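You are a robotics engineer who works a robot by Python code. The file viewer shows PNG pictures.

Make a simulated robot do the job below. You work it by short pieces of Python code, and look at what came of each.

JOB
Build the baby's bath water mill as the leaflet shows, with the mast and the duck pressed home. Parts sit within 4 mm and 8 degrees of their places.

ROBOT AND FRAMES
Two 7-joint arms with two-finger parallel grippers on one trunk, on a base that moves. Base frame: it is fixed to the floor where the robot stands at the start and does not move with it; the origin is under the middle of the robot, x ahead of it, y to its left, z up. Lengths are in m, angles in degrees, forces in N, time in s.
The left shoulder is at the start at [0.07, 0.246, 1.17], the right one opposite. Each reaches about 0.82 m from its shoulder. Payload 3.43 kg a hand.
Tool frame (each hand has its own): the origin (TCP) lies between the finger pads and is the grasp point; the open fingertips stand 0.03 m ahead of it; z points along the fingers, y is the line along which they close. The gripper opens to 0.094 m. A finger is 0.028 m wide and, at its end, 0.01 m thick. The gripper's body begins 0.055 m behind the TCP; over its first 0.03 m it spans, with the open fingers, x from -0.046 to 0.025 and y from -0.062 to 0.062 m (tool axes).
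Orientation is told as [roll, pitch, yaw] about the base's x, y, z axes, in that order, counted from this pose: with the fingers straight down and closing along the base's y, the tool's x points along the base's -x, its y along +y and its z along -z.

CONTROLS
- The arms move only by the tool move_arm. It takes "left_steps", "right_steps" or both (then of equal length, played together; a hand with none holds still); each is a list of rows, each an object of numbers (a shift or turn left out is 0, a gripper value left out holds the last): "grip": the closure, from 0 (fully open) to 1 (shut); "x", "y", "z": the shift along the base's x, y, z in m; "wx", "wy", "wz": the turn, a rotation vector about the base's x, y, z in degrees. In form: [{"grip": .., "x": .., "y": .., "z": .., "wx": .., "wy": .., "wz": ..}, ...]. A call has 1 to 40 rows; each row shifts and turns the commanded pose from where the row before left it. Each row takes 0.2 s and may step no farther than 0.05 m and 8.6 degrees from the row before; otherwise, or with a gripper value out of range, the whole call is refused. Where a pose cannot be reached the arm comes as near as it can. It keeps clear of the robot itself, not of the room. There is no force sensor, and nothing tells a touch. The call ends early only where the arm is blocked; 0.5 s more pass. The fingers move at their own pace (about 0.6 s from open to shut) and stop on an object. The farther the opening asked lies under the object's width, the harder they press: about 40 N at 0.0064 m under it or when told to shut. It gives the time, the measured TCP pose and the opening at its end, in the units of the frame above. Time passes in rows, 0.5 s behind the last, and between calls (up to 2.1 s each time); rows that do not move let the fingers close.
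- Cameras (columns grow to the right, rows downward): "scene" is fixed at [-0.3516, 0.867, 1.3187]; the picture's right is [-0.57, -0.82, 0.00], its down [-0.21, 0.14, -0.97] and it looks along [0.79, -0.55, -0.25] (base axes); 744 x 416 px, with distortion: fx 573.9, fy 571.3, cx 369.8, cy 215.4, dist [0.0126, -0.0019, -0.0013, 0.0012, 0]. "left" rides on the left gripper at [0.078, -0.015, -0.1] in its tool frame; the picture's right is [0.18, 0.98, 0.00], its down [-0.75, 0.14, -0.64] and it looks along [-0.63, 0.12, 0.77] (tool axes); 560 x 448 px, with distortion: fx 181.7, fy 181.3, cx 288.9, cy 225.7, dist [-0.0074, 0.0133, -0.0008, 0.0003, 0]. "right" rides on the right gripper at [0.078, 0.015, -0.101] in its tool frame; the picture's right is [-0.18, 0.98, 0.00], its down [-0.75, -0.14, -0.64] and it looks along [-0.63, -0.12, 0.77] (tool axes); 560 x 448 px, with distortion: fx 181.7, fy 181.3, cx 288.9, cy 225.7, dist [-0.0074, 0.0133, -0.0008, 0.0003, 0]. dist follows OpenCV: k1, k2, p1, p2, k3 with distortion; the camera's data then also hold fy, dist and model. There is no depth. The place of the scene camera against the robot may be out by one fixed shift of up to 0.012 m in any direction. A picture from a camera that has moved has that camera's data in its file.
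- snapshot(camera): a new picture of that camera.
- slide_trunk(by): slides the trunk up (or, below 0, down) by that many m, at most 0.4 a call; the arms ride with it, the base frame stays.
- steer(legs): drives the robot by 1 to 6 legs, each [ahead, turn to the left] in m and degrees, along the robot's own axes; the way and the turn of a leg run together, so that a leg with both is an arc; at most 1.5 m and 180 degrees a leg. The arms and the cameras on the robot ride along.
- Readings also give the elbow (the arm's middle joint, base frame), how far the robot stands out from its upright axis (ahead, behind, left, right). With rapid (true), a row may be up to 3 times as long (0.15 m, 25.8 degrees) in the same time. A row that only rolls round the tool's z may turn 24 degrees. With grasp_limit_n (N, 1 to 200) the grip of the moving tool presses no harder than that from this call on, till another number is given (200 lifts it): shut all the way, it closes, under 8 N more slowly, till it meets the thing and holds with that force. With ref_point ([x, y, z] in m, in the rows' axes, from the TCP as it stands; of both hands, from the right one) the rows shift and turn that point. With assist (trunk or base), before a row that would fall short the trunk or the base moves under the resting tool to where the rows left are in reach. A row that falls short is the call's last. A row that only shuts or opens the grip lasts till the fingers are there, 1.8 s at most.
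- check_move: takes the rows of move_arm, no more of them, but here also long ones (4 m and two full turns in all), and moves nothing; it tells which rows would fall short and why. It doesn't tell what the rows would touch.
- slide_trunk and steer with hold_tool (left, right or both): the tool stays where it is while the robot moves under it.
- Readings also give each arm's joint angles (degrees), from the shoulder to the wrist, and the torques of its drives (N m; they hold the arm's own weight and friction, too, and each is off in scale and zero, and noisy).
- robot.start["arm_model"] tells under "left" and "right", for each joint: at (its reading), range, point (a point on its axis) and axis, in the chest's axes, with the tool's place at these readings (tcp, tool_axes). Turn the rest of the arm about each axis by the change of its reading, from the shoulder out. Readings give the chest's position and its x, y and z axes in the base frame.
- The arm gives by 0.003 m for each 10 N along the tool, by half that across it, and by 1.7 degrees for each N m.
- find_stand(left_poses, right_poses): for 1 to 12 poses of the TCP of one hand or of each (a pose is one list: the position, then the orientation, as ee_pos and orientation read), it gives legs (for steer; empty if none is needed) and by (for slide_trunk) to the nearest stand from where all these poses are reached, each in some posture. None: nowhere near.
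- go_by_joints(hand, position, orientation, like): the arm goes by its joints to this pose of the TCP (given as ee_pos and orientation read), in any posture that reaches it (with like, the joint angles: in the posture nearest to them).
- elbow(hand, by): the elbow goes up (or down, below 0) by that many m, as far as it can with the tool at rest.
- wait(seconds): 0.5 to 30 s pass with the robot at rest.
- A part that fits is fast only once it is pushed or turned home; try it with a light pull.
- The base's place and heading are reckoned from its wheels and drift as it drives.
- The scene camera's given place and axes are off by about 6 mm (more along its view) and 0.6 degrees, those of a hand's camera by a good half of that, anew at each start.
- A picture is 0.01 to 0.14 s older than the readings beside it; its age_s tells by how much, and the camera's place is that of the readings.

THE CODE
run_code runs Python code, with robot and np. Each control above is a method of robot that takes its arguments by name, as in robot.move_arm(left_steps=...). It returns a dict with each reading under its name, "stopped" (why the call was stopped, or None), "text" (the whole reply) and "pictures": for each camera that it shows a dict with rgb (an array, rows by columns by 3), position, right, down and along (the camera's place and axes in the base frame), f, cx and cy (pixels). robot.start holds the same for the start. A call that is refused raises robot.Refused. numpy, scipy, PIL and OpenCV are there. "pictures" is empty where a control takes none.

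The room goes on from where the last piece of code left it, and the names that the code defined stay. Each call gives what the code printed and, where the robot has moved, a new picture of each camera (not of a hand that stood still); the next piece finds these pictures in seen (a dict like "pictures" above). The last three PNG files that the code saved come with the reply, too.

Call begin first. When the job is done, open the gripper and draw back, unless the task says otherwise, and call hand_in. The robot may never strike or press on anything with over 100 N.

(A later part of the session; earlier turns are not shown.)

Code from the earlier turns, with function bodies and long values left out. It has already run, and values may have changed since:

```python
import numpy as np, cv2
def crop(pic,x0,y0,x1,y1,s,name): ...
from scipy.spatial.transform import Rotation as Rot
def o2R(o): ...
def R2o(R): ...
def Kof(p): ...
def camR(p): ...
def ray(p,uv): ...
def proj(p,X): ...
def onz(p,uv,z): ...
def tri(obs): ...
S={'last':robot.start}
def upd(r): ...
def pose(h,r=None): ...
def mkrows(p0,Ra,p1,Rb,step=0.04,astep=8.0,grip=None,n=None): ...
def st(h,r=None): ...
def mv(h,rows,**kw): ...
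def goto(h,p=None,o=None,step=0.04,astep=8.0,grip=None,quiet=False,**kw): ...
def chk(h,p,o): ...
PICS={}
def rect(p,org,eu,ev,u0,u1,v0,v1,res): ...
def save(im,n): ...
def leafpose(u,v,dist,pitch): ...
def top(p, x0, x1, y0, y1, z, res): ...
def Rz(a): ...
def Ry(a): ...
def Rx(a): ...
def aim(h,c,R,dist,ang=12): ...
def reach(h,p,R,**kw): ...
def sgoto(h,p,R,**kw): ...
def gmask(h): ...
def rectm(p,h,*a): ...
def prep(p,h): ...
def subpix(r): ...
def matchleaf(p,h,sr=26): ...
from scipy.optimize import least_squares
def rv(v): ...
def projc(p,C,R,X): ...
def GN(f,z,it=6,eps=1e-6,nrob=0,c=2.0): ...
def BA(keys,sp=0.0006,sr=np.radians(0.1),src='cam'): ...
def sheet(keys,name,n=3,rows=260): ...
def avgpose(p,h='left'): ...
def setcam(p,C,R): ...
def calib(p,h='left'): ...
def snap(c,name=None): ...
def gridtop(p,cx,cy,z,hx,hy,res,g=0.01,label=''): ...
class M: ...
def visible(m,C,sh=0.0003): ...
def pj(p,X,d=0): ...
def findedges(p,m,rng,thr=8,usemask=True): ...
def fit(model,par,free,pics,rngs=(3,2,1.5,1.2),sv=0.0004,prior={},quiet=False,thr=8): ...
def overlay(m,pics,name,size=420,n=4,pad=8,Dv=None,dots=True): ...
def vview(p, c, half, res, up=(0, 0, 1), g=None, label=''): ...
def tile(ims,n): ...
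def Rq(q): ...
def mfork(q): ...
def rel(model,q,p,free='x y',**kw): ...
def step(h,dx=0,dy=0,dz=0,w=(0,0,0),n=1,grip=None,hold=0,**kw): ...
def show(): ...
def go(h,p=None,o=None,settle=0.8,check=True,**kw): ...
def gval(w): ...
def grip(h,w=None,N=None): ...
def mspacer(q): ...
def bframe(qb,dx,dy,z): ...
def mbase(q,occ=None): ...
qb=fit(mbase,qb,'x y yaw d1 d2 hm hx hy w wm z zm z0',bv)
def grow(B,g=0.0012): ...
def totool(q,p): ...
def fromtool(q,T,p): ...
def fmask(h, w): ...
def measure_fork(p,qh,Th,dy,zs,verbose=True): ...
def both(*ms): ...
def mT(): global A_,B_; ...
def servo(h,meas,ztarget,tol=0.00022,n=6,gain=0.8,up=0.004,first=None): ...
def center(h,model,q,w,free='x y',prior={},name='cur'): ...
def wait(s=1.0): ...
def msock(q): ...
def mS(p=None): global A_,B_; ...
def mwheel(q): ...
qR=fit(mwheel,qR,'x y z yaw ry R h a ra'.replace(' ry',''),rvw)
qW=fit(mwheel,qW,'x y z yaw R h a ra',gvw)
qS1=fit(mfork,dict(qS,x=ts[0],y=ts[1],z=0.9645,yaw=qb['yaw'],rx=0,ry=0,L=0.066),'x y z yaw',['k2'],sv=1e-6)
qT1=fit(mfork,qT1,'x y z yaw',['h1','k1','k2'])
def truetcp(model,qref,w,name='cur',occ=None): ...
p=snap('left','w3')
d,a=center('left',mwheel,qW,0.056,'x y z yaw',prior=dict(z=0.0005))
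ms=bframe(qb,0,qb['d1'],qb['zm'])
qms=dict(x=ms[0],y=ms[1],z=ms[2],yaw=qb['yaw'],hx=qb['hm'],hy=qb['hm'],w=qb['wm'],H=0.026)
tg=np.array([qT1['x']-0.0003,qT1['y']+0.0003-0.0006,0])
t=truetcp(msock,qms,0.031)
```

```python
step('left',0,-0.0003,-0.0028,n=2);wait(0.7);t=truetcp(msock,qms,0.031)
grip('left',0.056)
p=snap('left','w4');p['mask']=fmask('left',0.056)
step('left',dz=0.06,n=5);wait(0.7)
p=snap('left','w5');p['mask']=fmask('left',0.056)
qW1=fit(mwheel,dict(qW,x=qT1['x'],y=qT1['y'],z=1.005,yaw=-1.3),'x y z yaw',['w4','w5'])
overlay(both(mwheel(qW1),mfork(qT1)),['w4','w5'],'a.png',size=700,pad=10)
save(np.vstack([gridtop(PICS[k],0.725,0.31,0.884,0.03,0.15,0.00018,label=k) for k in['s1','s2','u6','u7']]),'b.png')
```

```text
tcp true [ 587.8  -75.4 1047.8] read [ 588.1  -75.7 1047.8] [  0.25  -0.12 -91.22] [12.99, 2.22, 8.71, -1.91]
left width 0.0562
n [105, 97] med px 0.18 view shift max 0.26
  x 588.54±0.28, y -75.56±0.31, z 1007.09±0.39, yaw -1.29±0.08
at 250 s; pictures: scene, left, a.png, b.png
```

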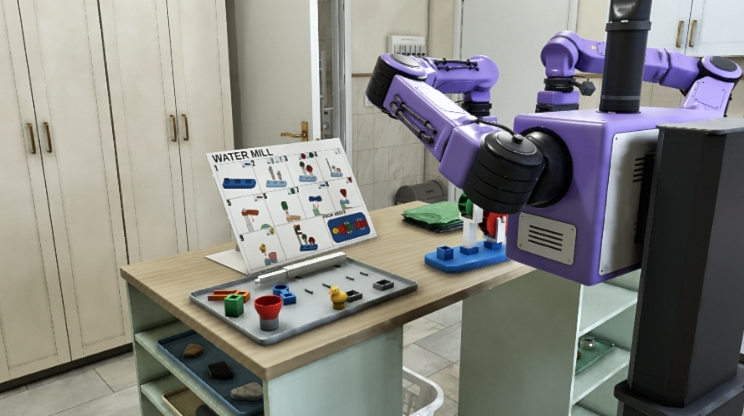

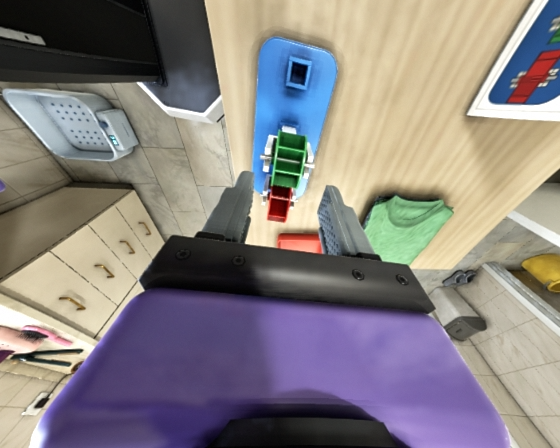

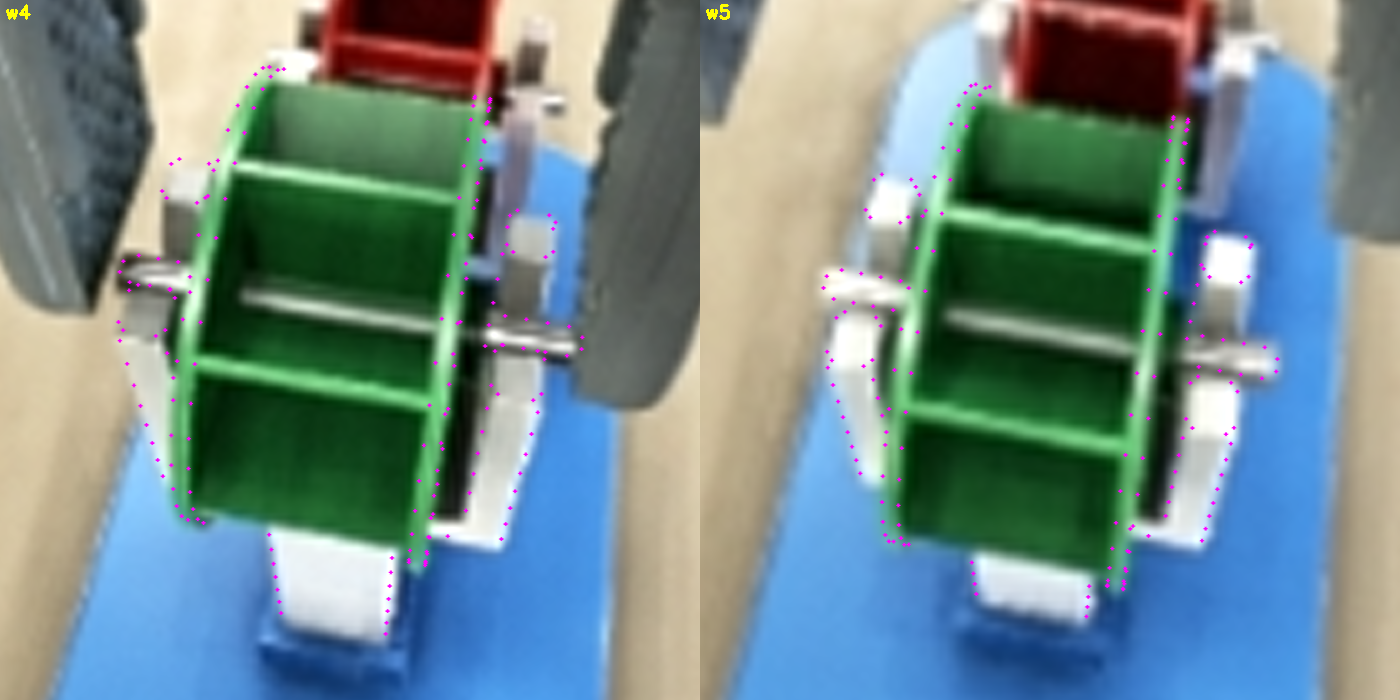

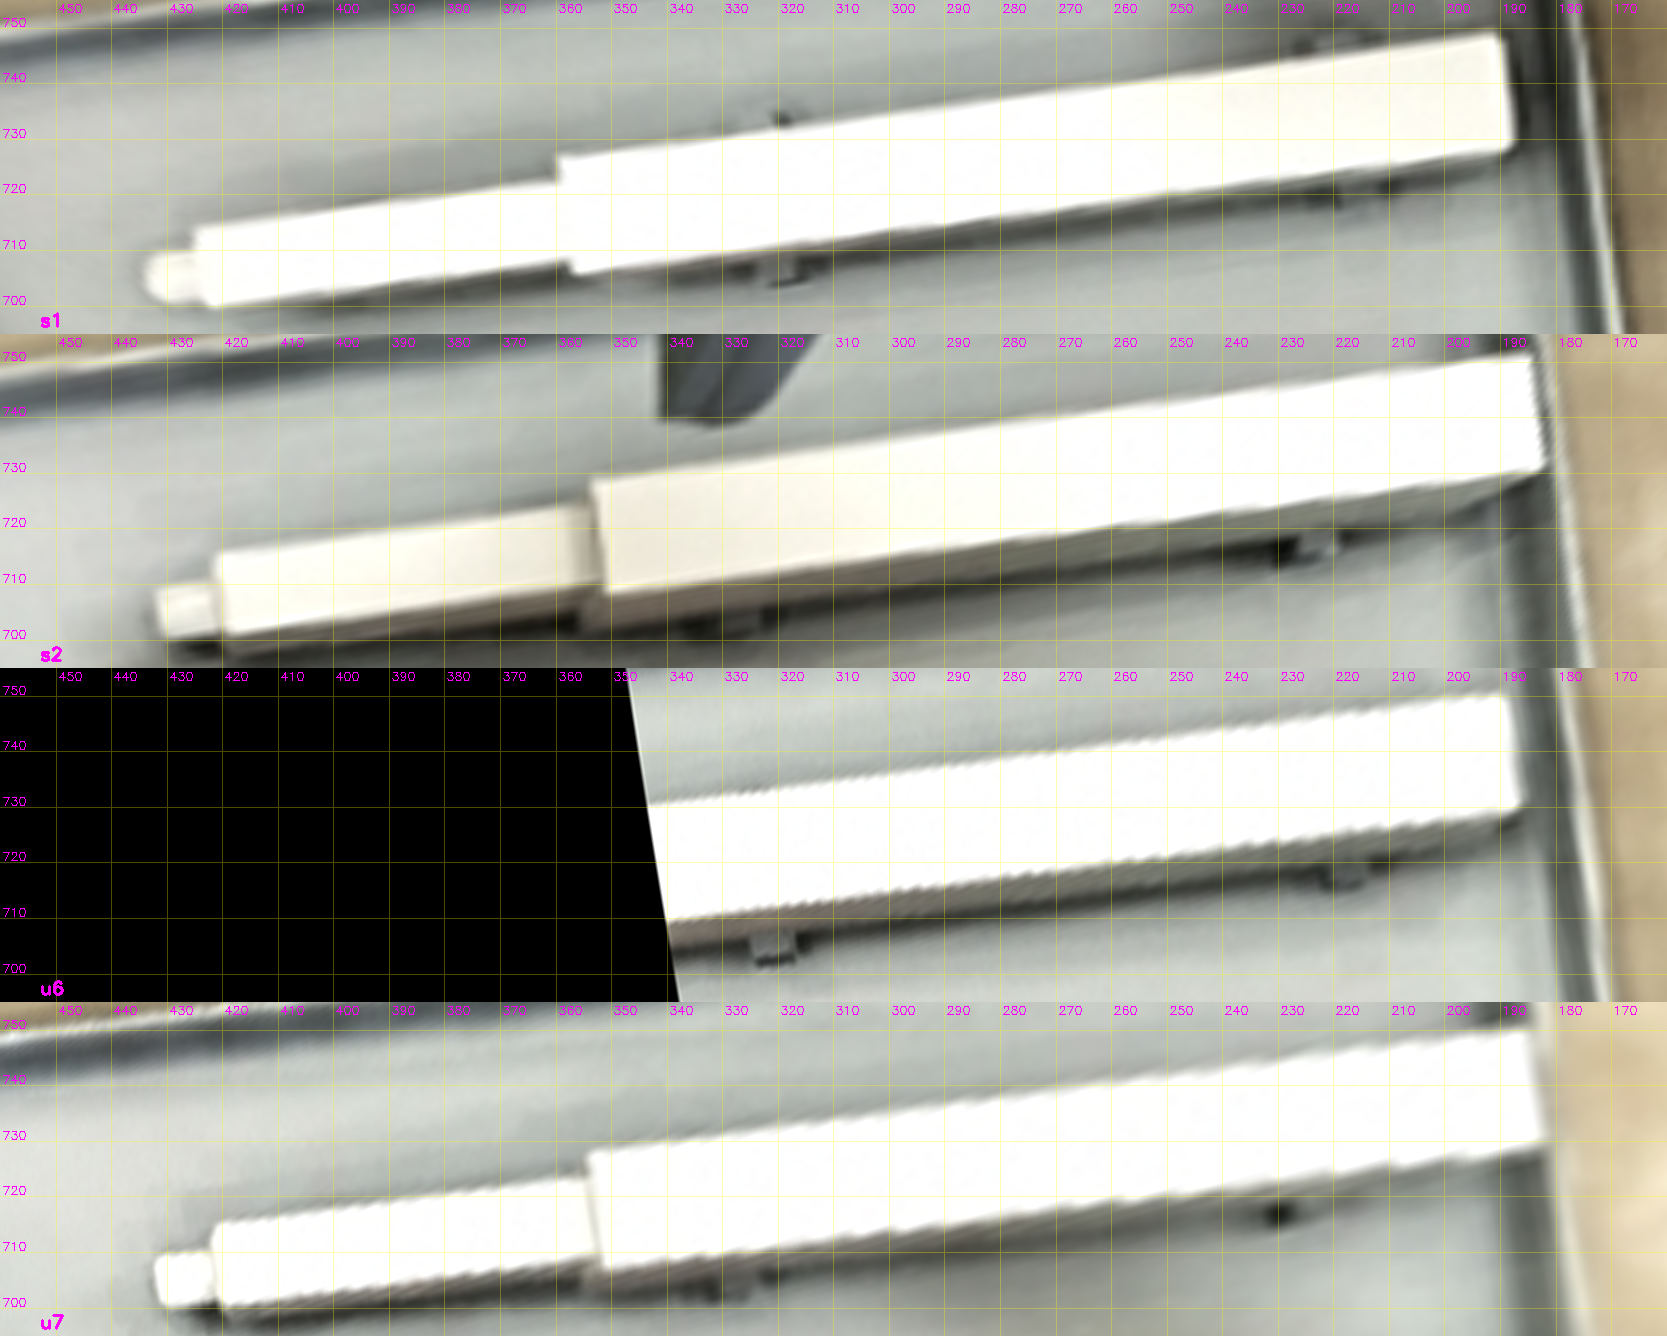

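```python
def mmast(q):
    m=M((q['x'],q['y'],q['z']),Rq(q)@q.get('R0',np.eye(3)));a,b=q['a'],q['b'];L1=q['L1'];L2=L1+q['L2'];L3=L2+q['L3']
    z0=q.get('zlo',0)
    m.box((-a,-a,z0),(a,a,L1),n=5,nv=20,bot=z0==0);m.box((-b,-b,L1),(b,b,L2),n=4,nv=10,bot=False)
    m.circ((0,0,L3),q['rp'],2,12);m.occ((-q['rp']*.7,-q['rp']*.7,L2),(q['rp']*.7,q['rp']*.7,L3))
    m.B+=q.get('occ',[]);return m.done()
qM=dict(x=0.7375,y=0.1905,z=0.878,yaw=7.6,rx=0,ry=0,R0=Rx(-90),a=0.01,b=0.007,L1=0.17,L2=0.066,L3=0.01,rp=0.0045)
mvw=['s0','s1','s2','u6','u7','u9','w2'][:6]
qM=fit(mmast,qM,'x y z yaw',mvw,rngs=(4,3,2));qM=fit(mmast,qM,'x y z yaw rx ry a b L1 L2 L3 rp',mvw)
overlay(mmast(qM),mvw[:5],'a.png',size=580,n=3,Dv=fit.D)
AM=robot.start['arm_model']
def fk(h,q,pts=False):
    A=AM[h];R=np.eye(3);t=np.zeros(3);PP=[]
    for a0,pt,ax,a in zip(A['at'],A['point'],A['axis'],q):
        pt=np.array(pt);ax=np.array(ax)/np.linalg.norm(ax);PP.append(R@pt+t)
        Rj=rv(ax*np.radians(a-a0));t=t+R@(pt-Rj@pt);R=R@Rj
    c=np.array(S['last']['chest position'])
    out=(R@np.array(A['tcp'])+t+c,R@np.array(A['tool_axes']).T)
    return out+(np.array(PP)+c,) if pts else out
print(fk('left',S['last']['left_joint angles']),pose('left'))
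def ik(h,p,R,q0,w=0.0):
    lo,hi=np.array(AM[h]['range']).T
    def f(q):
        t,Rr=fk(h,q);return np.r_[(t-p)*1000,Rot.from_matrix(Rr@R.T).as_rotvec(degrees=True)*3,(q-q0)*0.003]
    s=least_squares(f,np.clip(q0,lo+1,hi-1),bounds=(lo,hi),max_nfev=60);return s.x,np.linalg.norm(s.fun[:6])
```

```text
n [121, 123, 136, 69, 132, 49] med px 0.29 view shift max 1.05
  x 738.54±0.19, y 188.47±0.18, z 879.05±0.25, yaw 7.63±0.02
n [120, 113, 132, 68, 115, 47] med px 0.16 view shift max 0.57
  x 737.85±0.26, y 189.97±0.30, z 880.86±0.56, yaw 7.71±0.04, rx 0.51±0.13, ry -1.85±0.19, a 10.19±0.03, b 7.12±0.04, L1 165.92±0.32, L2 66.95±0.18, L3 10.89±0.12, rp 4.53±0.17
(array([ 0.5879, -0.076 ,  1.1066]), array([[ 0.0224,  0.9997,  0.003 ],
       [ 0.9997, -0.0224, -0.0033],
       [-0.0032,  0.003 , -1.    ]])) (array([ 0.5891, -0.0761,  1.1065]), array([[ 0.0209,  0.9998,  0.0034],
       [ 0.9998, -0.0209, -0.0036],
       [-0.0035,  0.0035, -1.    ]]))
at 250 s; pictures: a.png
```

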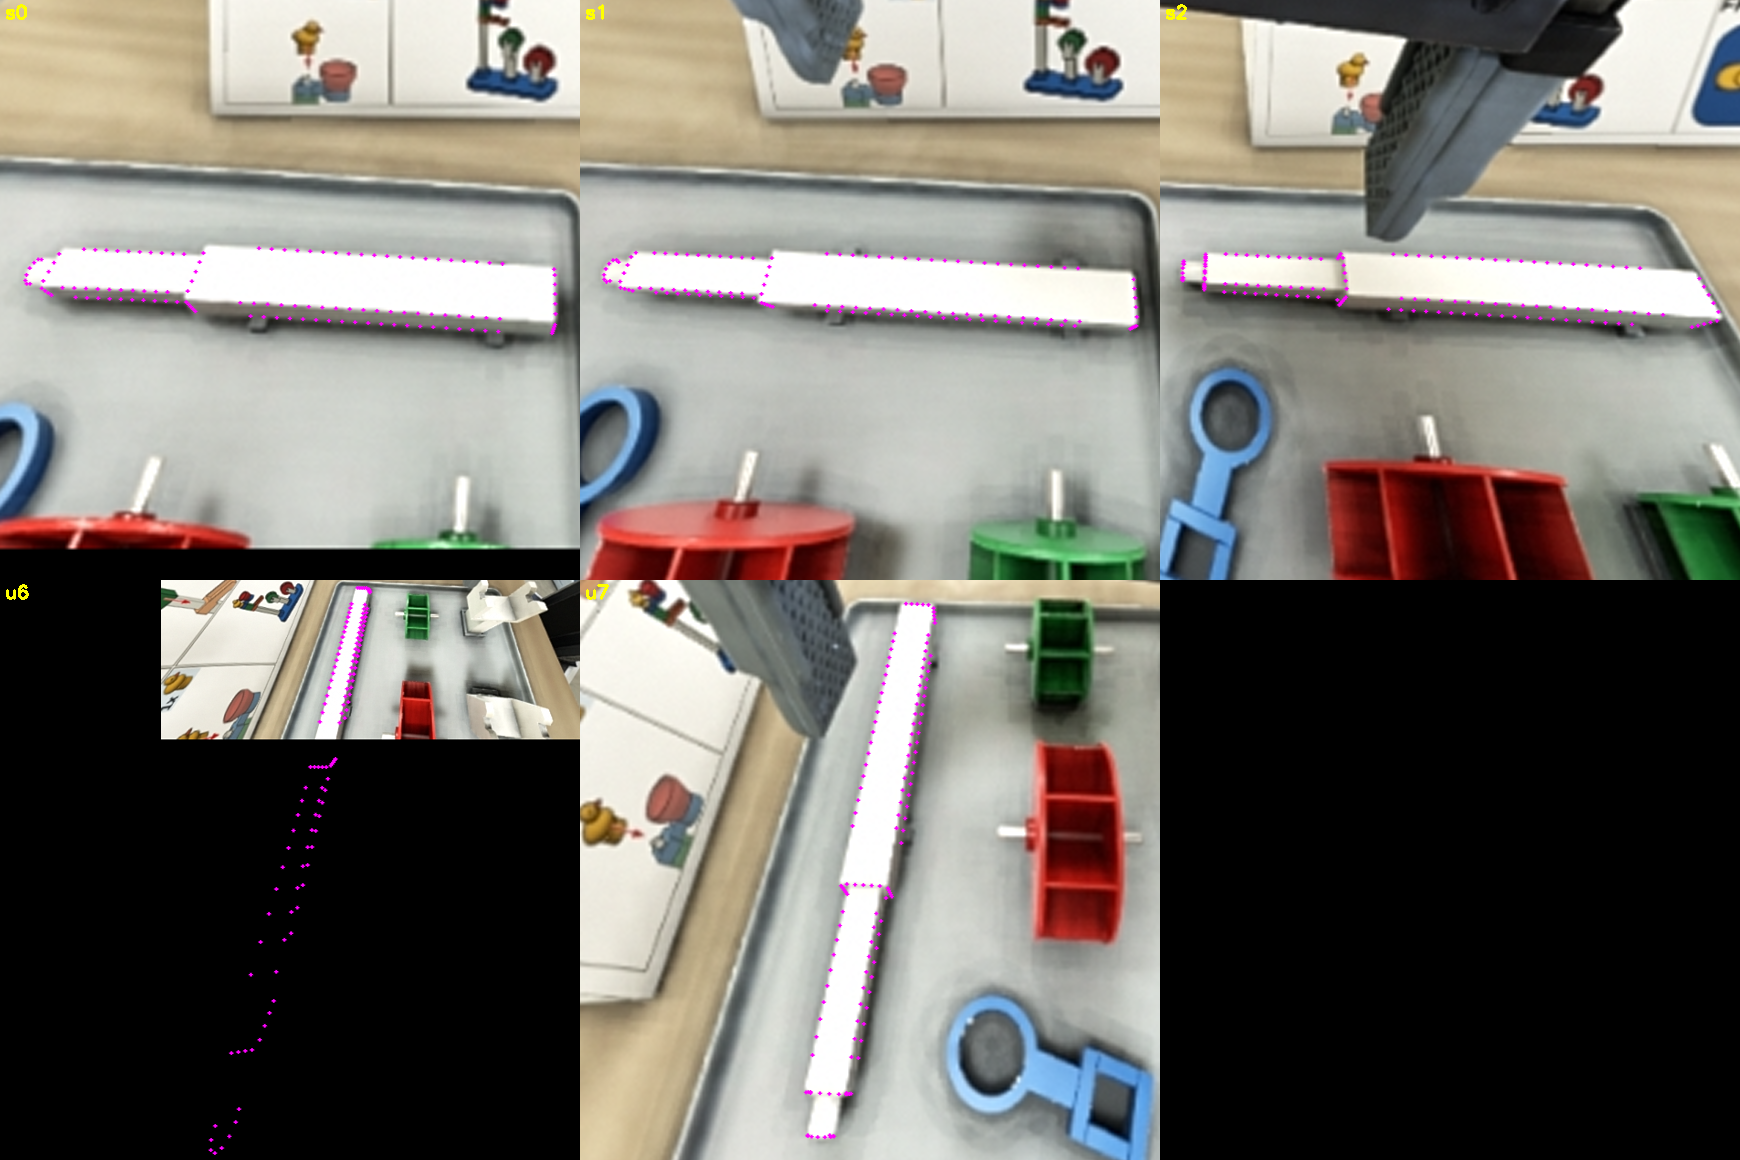

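```python
qM.update(rx=0,ry=0,a=0.0101,b=0.007)
qM=fit(mmast,qM,'x y z yaw L1 L2 L3',mvw)
axm=Rz(qM['yaw'])@[0,1,0]
Pp=np.array([qM['x'],qM['y'],0])+0.115*axm+[0,0,0.899];Rp=o2R([0,45,90+qM['yaw']])
Rpl=o2R([0,-45,qb['yaw']]);Ppl=np.array([ms[0]-0.0185,ms[1],0.9964])
rng_=np.random.default_rng(0)
def sols(h,p,R,n=40):
    lo,hi=np.array(AM[h]['range']).T;out=[]
    for i in range(n):
        q,e=ik(h,p,R,lo+(hi-lo)*rng_.random(7))
        if e<0.5 and all(np.abs(q-o).max()>20 for o in out): out.append(q)
    for q in sorted(out,key=lambda q:(q[5]>0,q[2])): print(np.round(q),'elbow',fk(h,q,True)[2][3].round(3),'margin',round(min((q-lo).min(),(hi-q).min())))
    return out
print('pick',Pp);s1=sols('left',Pp,Rp);print('place');s2=sols('left',Ppl,Rpl)
print(S['last']['left_joint angles'])
```

```text
n [120, 96, 131, 67, 117, 47] med px 0.18 view shift max 0.61
  x 737.32±0.22, y 190.26±0.27, z 881.86±0.37, yaw 7.63±0.02, L1 165.15±0.26, L2 67.27±0.16, L3 10.93±0.11
pick [0.7221 0.3042 0.899 ]
[115.  26.  -1.  70.  59. -74.  72.] elbow [0.459 0.372 1.253] margin 49
[110.  44.  27.  70.  21. -67.  87.] elbow [0.424 0.438 1.218] margin 60
[ 92.  56.  62.  70.  -9. -71. 105.] elbow [0.396 0.471 1.163] margin 67
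[ 71.  58.  96.  70. -27. -79. 117.] elbow [0.38  0.476 1.112] margin 51
[ 46.  50. 138.  70. -46. -95. 130.] elbow [0.369 0.457 1.045] margin 9
[  84.  -16.  -76.   70. -111.  136.  172.] elbow [0.494 0.194 1.13 ] margin 0
[ 112.   10.  -20.   70. -142.   87. -164.] elbow [0.483 0.308 1.25 ] margin 8
[ 115.   27.    0.   70. -164.   73. -148.] elbow [0.457 0.376 1.253] margin 0
[ 103.   51.   43.   70.  148.   68. -121.] elbow [0.41  0.457 1.193] margin 16
[  66.   58.  103.   70.  104.   81. -107.] elbow [0.378 0.475 1.103] margin 44
[  46.   51.  137.   70.   78.   94. -107.] elbow [0.369 0.458 1.047] margin 10
place
[146.  -4.  48. 127. -94. -58. 149.] elbow [0.388 0.206 1.396] margin 17
[  33.   10.  123.  127. -126. -145.  113.] elbow [0.383 0.273 0.935] margin 17
[166. -23.  43. 127.  70.  30. -44.] elbow [0.294 0.115 1.414] margin 0
[146.  -4.  48. 127.  55.  57. -62.] elbow [0.386 0.204 1.396] margin 17
[110.  19.  69. 127.  23.  98. -96.] elbow [0.479 0.314 1.257] margin 17
[  72.   24.   96.  127.  -16.  130. -136.] elbow [0.475 0.336 1.087] margin 17
[115.3, 4.7, 82.7, 81.6, -30.0, -107.8, 18.2]
at 250 s; pictures: none, as the robot has not moved
```

```python
def roll(h,ang,per=12):
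    _,R=pose(h);n=int(np.ceil(abs(ang)/per));w=R[:,2]*ang/n
    rows=[dict(wx=float(w[0]),wy=float(w[1]),wz=float(w[2]))]*n
    t=robot.check_move(**{h+'_steps':rows})['text']
    if 'every row is in reach' not in t: raise RuntimeError(t)
    mv(h,rows);wait(0.6);st(h)
go('left',[0.62,0.2,1.11],None,settle=0.5)
go('left',[0.66,0.28,1.04],[0,-45,-82.4],settle=0.5)
roll('left',-180)
print(S['last']['left_elbow'])
print(reach('left',Pp+[0,0,0.06],Rp))
```

```text
left t 252.4 pos [0.6196, 0.2016, 1.1114] ori [0.1, -0.3, -91.3] w 0.0562 q [117.0, 50.0, 79.1, 103.9, -31.4, -117.4, 1.3] chest [0.1407, -0.001, 1.1697]
left t 254.7 pos [0.6605, 0.2788, 1.0396] ori [-0.3, -45.0, -82.4] w 0.0562 q [92.8, 72.9, 87.5, 95.9, -24.9, -82.1, -43.7] chest [0.1401, 0.0001, 1.1685]
left t 258.8 pos [0.6596, 0.28, 1.0407] ori [0.5, 44.9, 97.8] w 0.0562 q [115.5, 70.7, 60.8, 95.6, -17.8, -77.5, 129.9] chest [0.1402, 0.0001, 1.1646]
[0.3215, 0.5123, 1.2057]
every row is in reach
at 259 s; pictures: scene, left
```

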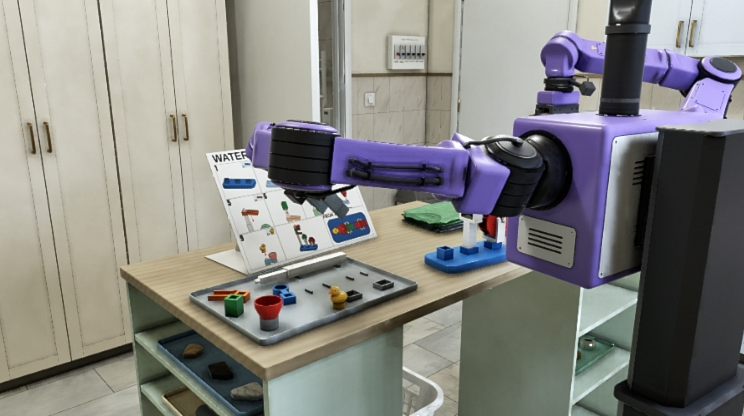

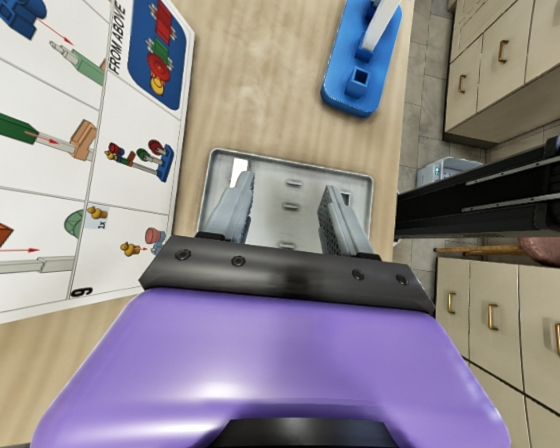

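```python
go('left',Pp+[0,0,0.06],Rp,grip=gval(0.042),step=0.025)
def mastcheck(w):
    p=snap('left','cur');p['mask']=fmask('left',w);t,R=p['toolf']
    a=fit(mmast,qM,'x y yaw',[p],sv=1e-6,quiet=True)
    d=Rz(a['yaw']).T@(t-[a['x'],a['y'],a['z']])
    print('tcp in mast frame',np.round(d*1000,2),'yaw',round(a['yaw'],2),R2o(R).round(2),S['last']['left_joint torques']);return d,a
d,a=mastcheck(0.042)
overlay(mmast(a),['cur'],'a.png',size=800,pad=10)
```

```text
left t 261.1 pos [0.7211, 0.3017, 0.9593] ori [0.2, 45.3, 97.8] w 0.0422 q [101.8, 58.1, 60.0, 74.4, -9.1, -74.8, 112.5] chest [0.1403, 0.0001, 1.1646]
tcp in mast frame [ -0.79 113.17  76.98] yaw 7.54 [ 0.2  45.31 97.8 ] [13.36, -1.1, 9.05, -0.85, 0.81, 0.2, 0.0]
at 261 s; pictures: scene, left, a.png
```

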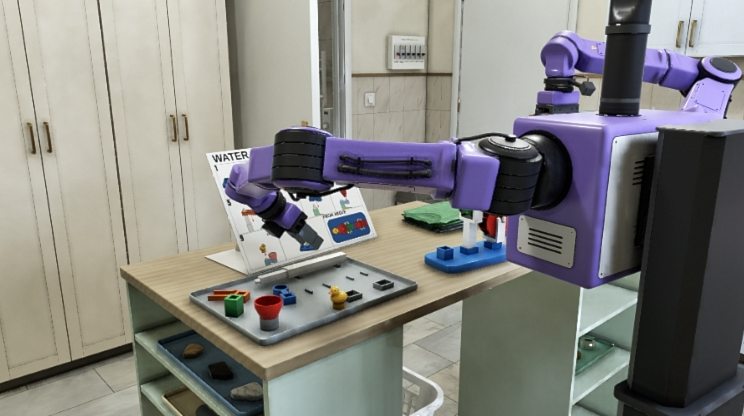

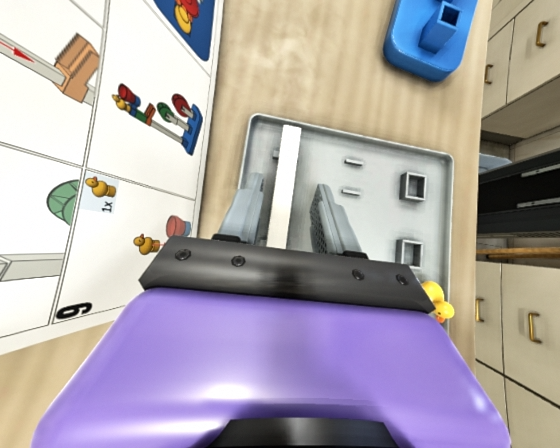

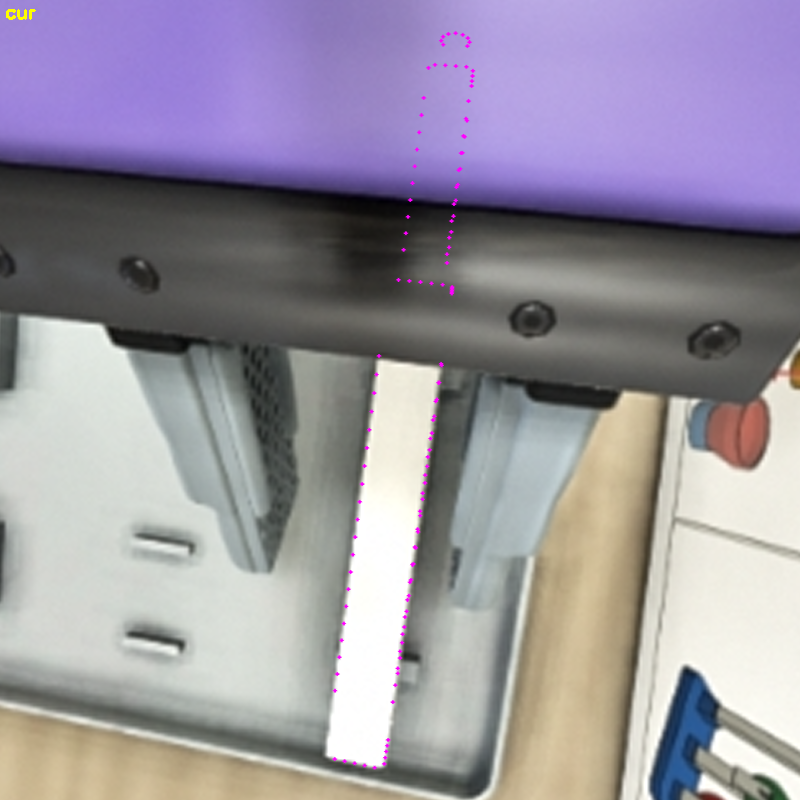

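```python
c=Rz(qM['yaw'])@[-d[0],0.115-d[1],0]
step('left',c[0],c[1],-0.04,n=5);wait(0.7);d,a=mastcheck(0.042)
c=Rz(qM['yaw'])@[-0.7*d[0],0,0]
step('left',c[0],c[1],0.018-d[2],n=5);wait(0.7);d,a=mastcheck(0.042)
overlay(mmast(a),['cur'],'a.png',size=800,pad=10)
crop(snap('scene'),220,190,360,300,7,'b.png')
```

```text
tcp in mast frame [  0.07 115.02  35.77] yaw 7.5 [ 0.16 45.32 97.78] [13.47, -0.97, 8.93, -0.87, 0.79, 0.16, 0.06]
tcp in mast frame [  1.18 114.7   18.24] yaw 7.51 [ 0.13 45.4  97.88] [13.71, -0.24, 8.56, -0.86, 0.79, 0.19, 0.08]
at 265 s; pictures: scene, left, a.png, b.png
```

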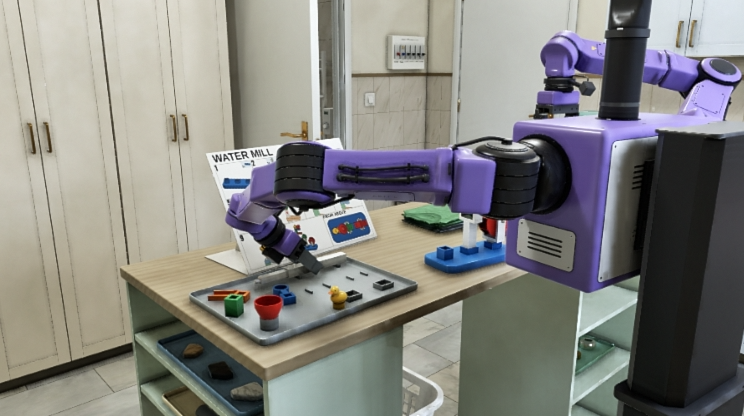

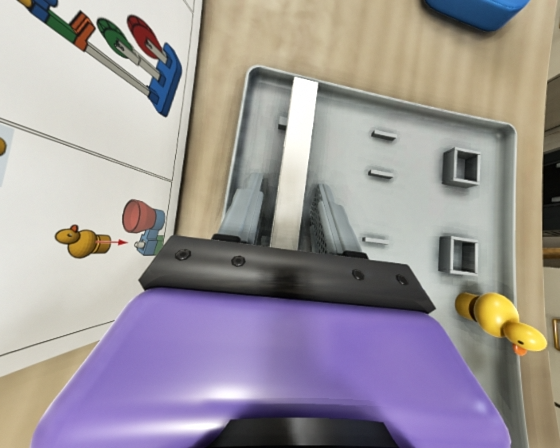

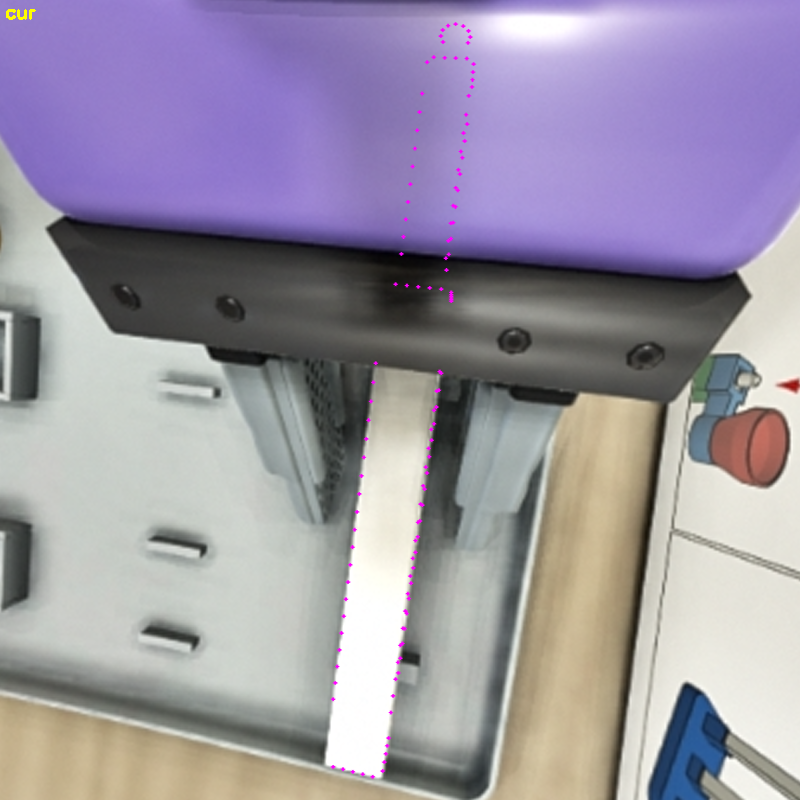

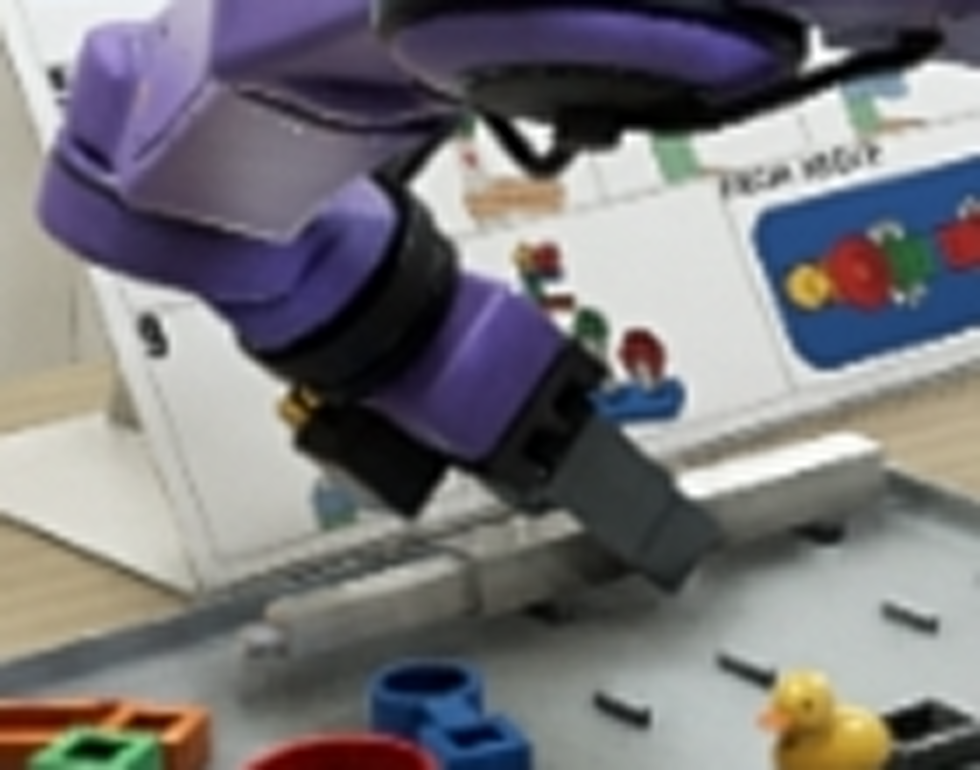

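```python
c=Rz(qM['yaw'])@[-0.001,0,0];step('left',c[0],c[1],0);wait(0.7);d,a=mastcheck(0.042)
grip('left',None,40)
d,a=mastcheck(0.024);PICS['m0']=PICS['cur'];Tm=totool(a,PICS['m0'])
step('left',dz=0.015,n=4);wait(0.6)
p=snap('left','m1');p['mask']=fmask('left',0.024)
a=fit(mmast,fromtool(qM,Tm,p),'x y z yaw',['m1'],sv=1e-6,prior=dict(z=0.002));print(totool(a,p)[0],Tm[0])
step('left',-0.03,0,0.12,n=6);wait(0.6)
p=snap('left','m2');p['mask']=fmask('left',0.024)
a=fit(mmast,fromtool(qM,Tm,p),'x y z yaw',['m2'],sv=1e-6,prior=dict(z=0.002));print(totool(a,p)[0],Tm[0])
overlay(mmast(a),['m2'],'a.png',size=800,pad=10)
```

```text
tcp in mast frame [ -0.01 114.63  18.13] yaw 7.5 [ 0.18 45.35 97.88] [13.41, -1.06, 8.92, -1.19, 0.79, 0.22, 0.05]
left width 0.0228
tcp in mast frame [  0.1  114.63  18.08] yaw 7.54 [ 0.19 45.35 97.88] [13.6, -0.45, 8.76, -1.04, 0.67, 0.18, 0.02]
n [41] med px 0.16 view shift max 0.00
  x 736.32±0.12, y 194.06±0.69, z 901.46±0.67, yaw 7.38±0.10
[0.068  0.0001 0.089 ] [0.0677 0.0005 0.0943]
n [41] med px 0.15 view shift max 0.00
  x 706.19±0.12, y 194.37±0.70, z 1019.72±0.68, yaw 7.19±0.11
[0.0678 0.0003 0.0896] [0.0677 0.0005 0.0943]
at 272 s; pictures: scene, left, a.png
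```

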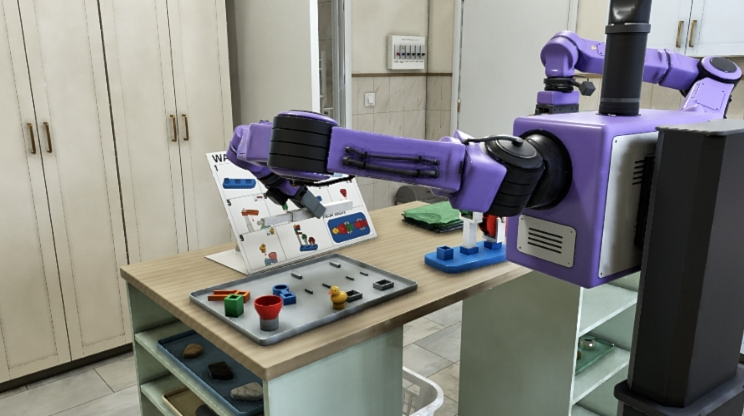

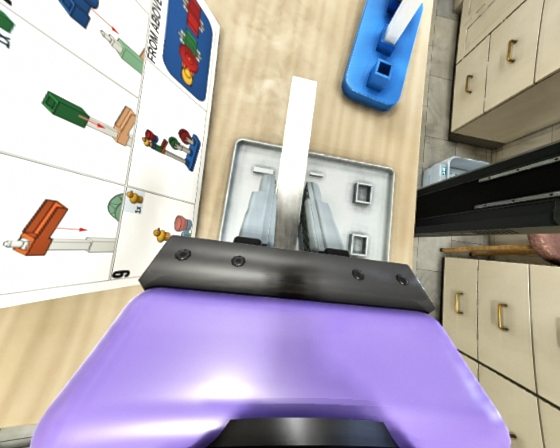

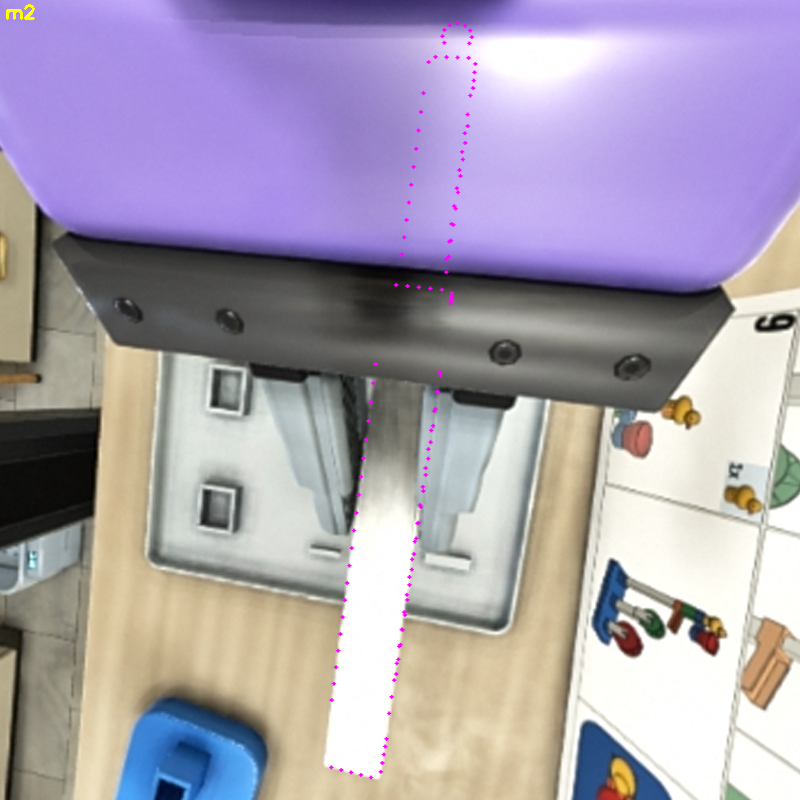

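```python
go('left',[0.66,0.27,1.06],None,settle=0.5)
roll('left',180,per=10)
p=snap('left','m3');p['mask']=fmask('left',0.024)
t,R=p['toolf'];Rm=R@Tm[1]@qM['R0'];print('mast axes',Rm,'foot',t+R@Tm[0])
```

```text
left t 273.3 pos [0.6586, 0.2681, 1.0599] ori [0.2, 45.2, 97.7] w 0.0228 q [122.7, 69.5, 55.1, 96.9, -15.8, -76.3, 130.9] chest [0.1394, 0.0004, 1.1648]
left t 278.0 pos [0.6589, 0.2693, 1.0614] ori [-0.3, -45.1, -82.5] w 0.0228 q [103.8, 71.9, 79.2, 96.6, -21.8, -82.5, -41.4] chest [0.1402, -0.0005, 1.1594]
mast axes [[-0.992   0.1263 -0.001 ]
 [-0.1263 -0.992   0.0069]
 [-0.0001  0.007   1.    ]] foot [0.6615 0.25   0.9465]
at 278 s; pictures: scene, left
```

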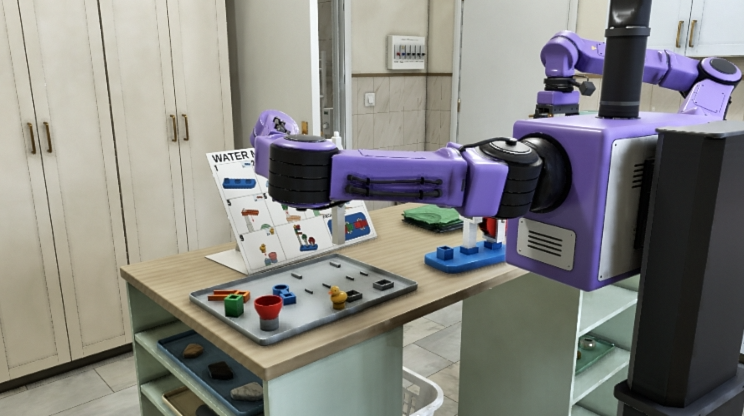

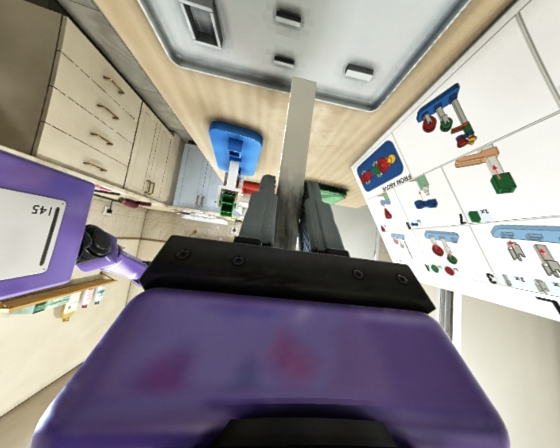

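```python
TM=(Tm[0],Tm[1]@qM['R0'])
qV=dict(qM,R0=np.eye(3))
Rdes=Rz(qb['yaw']+180)@TM[1].T
def tcpfor(foot): return np.array(foot)-Rdes@TM[0]
go('left',tcpfor(ms+[0,0.03,0.035]),Rdes,settle=0.5)
go('left',tcpfor(ms+[0,0,0.02]),Rdes,step=0.01)
p=snap('left','m4');p['mask']=fmask('left',0.024)
a=fromtool(qV,TM,p);print({k:round(a[k],4) for k in 'x y z rx ry yaw'.split()},ms)
overlay(both(mmast(a),msock(qms)),['m4'],'a.png',size=900,pad=10)
sc=snap('scene','ms4');crop(sc,400,120,520,290,6,'b.png')
```

```text
left t 280.2 pos [0.59, 0.0501, 1.057] ori [-0.1, -44.7, -90.8] w 0.0228 q [106.1, 52.7, 76.3, 114.7, -37.8, -56.8, -27.4] chest [0.1409, -0.0006, 1.1652]
left t 282.2 pos [0.5919, 0.0203, 1.0411] ori [-0.1, -44.6, -91.0] w 0.0228 q [103.6, 47.5, 76.5, 113.2, -42.3, -52.6, -25.4] chest [0.14, 0.0009, 1.1689]
{'x': np.float64(0.592), 'y': np.float64(0.002), 'z': np.float64(0.9269), 'rx': np.float64(-0.0104), 'ry': np.float64(-0.1773), 'yaw': np.float64(178.8466)} [0.5905 0.0024 0.9073]
at 282 s; pictures: scene, left, a.png, b.png
```

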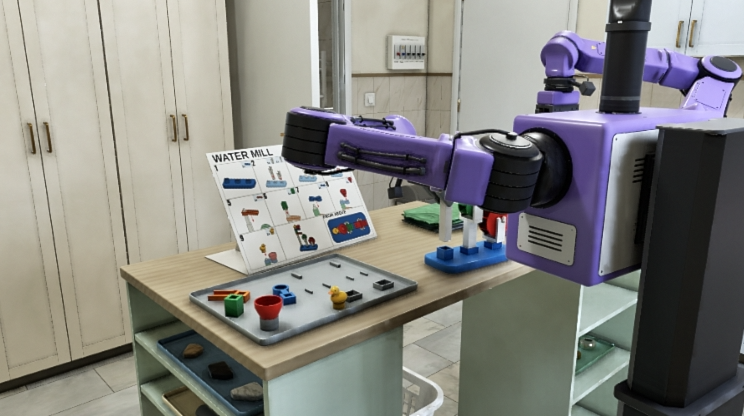

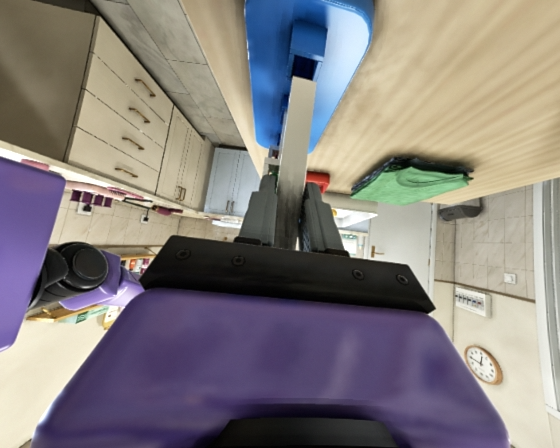

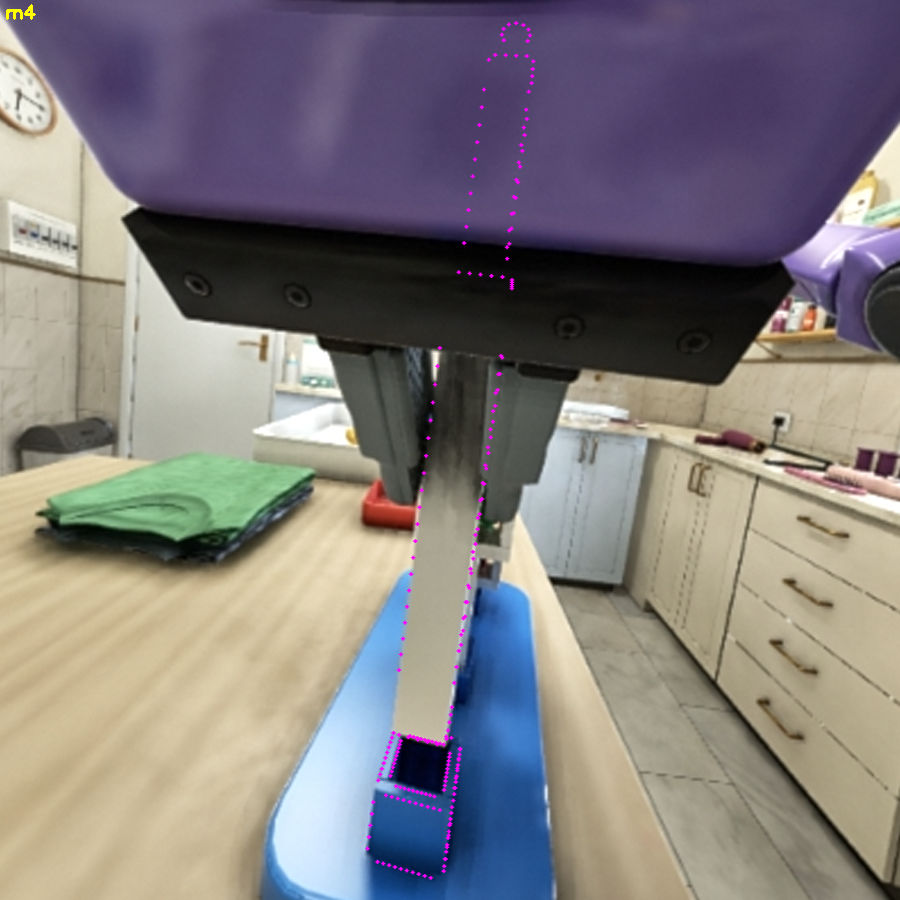

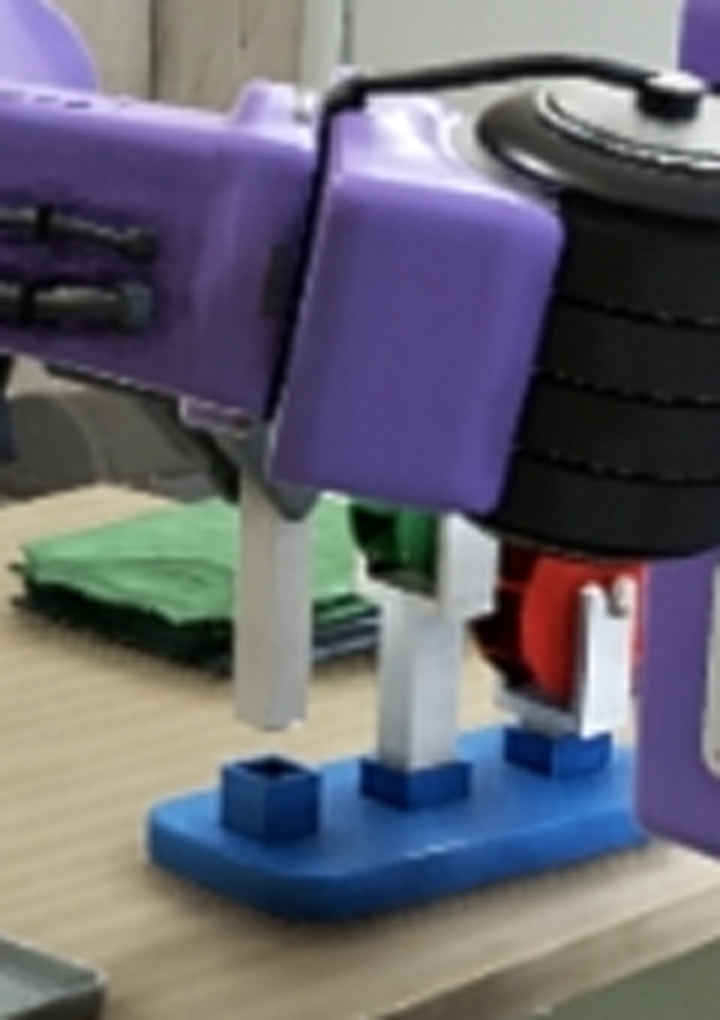

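```python
Ro=o2R([0,-55,90]);Po=np.array([0.44,0.005,0.997])
s=sols('right',Po,Ro)
print(S['last']['right_joint angles'])
for t,o in [([0.44,-0.15,1.1],[0,-55,90]),([0.44,-0.2,1.12],[0,-30,45])]:
    print(reach('right',t,o))
```

```text
[ -51.  138. -140.  143.  -25.   -2.  -64.] elbow [ 0.401 -0.426  1.293] margin 1
[ -53.  136. -138.  143.  -59.   -4.  -30.] elbow [ 0.401 -0.432  1.285] margin 1
[ -64.  129. -128.  143.  -82.  -14.   -7.] elbow [ 0.398 -0.456  1.24 ] margin 1
[ 164.  -23.   20.  143.  129.  -76. -138.] elbow [ 0.309 -0.123  1.414] margin 0
[ 147.   18.   26.  143.  101.  -30. -162.] elbow [ 0.384 -0.321  1.39 ] margin 1
[ 133.   38.   37.  143.   70.   -5. -155.] elbow [ 0.4   -0.411  1.315] margin 1
[118.  50.  50. 143. -81. -12.  -8.] elbow [ 0.399 -0.453  1.246] margin 1
[ 74.  59.  91. 143. -86. -40.  -1.] elbow [ 0.376 -0.48   1.121] margin 1
[ 48.  56. 115. 143. -87. -54.   0.] elbow [ 0.355 -0.472  1.056] margin 1
[ -44.  145. -146.  143. -102.    9.   12.] elbow [ 0.399 -0.397  1.331] margin 1
[161. -16.  20. 143. -94.  68.  -0.] elbow [ 0.325 -0.156  1.421] margin 1
[153.   6.  23. 143. -94.  43.   2.] elbow [ 0.366 -0.262  1.414] margin 1
[140.  30.  31. 143. -97.  15.   7.] elbow [ 0.396 -0.376  1.351] margin 1
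[128.  43.  41. 143. 147.   2. 122.] elbow [ 0.401 -0.427  1.292] margin 1
[ 83.  59.  82. 143.  76.  35. 161.] elbow [ 0.382 -0.479  1.143] margin 1
[ 59.  58. 104. 143.  69.  48. 155.] elbow [ 0.365 -0.477  1.085] margin 1
[ 15.  37. 144. 143.  44.  85. 133.] elbow [ 0.296 -0.405  0.941] margin 1
[154.2, 66.0, 55.6, 125.4, 82.0, 121.4, -167.5]
right hand would fall short: row 3, 4, 5, 6, 7, 8, 9, 10, 11, 12, 13 (row 3: joint 7 at its end (1 is at the shoulder); short by 0.007 m and 6.0 degrees; the last pose is in reach with the trunk moved by -0.05 m; with assist the robot looks for a place from which the rows are in reach)
right hand would fall short: row 4, 5, 6, 7 (row 4: joint 1, 7 at its end (1 is at the shoulder); short by 0.011 m and 8.0 degrees; the last pose is in reach with the trunk moved by -0.1 m; with assist the robot looks for a place from which the rows are in reach)
at 282 s; pictures: scene
```

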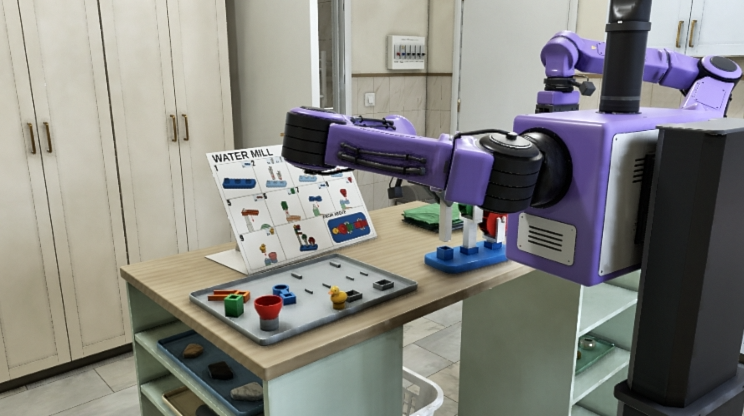

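```python
def shiftcam(p,model,rngs=(4,2.5,1.5,1.2),thr=5):
    # move the camera so that a fixed model fits
    m0=model
    def mm(q):
        m=M();m.P=m0.P+[q['x'],q['y'],q['z']];m.T=m0.T;m.B=[(o+[q['x'],q['y'],q['z']],R,lo,hi) for o,R,lo,hi in m0.B];return m
    pr=shiftcam.prior
    s=fit(mm,dict(x=0,y=0,z=0),'x y z',[p],sv=1e-6,rngs=rngs,quiet=True,prior=pr,thr=thr)
    d=np.array([s['x'],s['y'],s['z']]);q=dict(p);q['position']=p['position']-d;return q,d
shiftcam.prior=dict(x=0.004,y=0.004,z=0.004)
sc=PICS['ms4']
print(proj(sc,ms),proj(sc,bframe(qb,0,0,qb['z'])))
overlay(both(mbase(qb),mmast(dict(a))),[sc],'a.png',size=900,pad=10)
```

```text
[[442.5829 249.4083]] [[467.1107 247.8804]]
at 282 s; pictures: a.png
```

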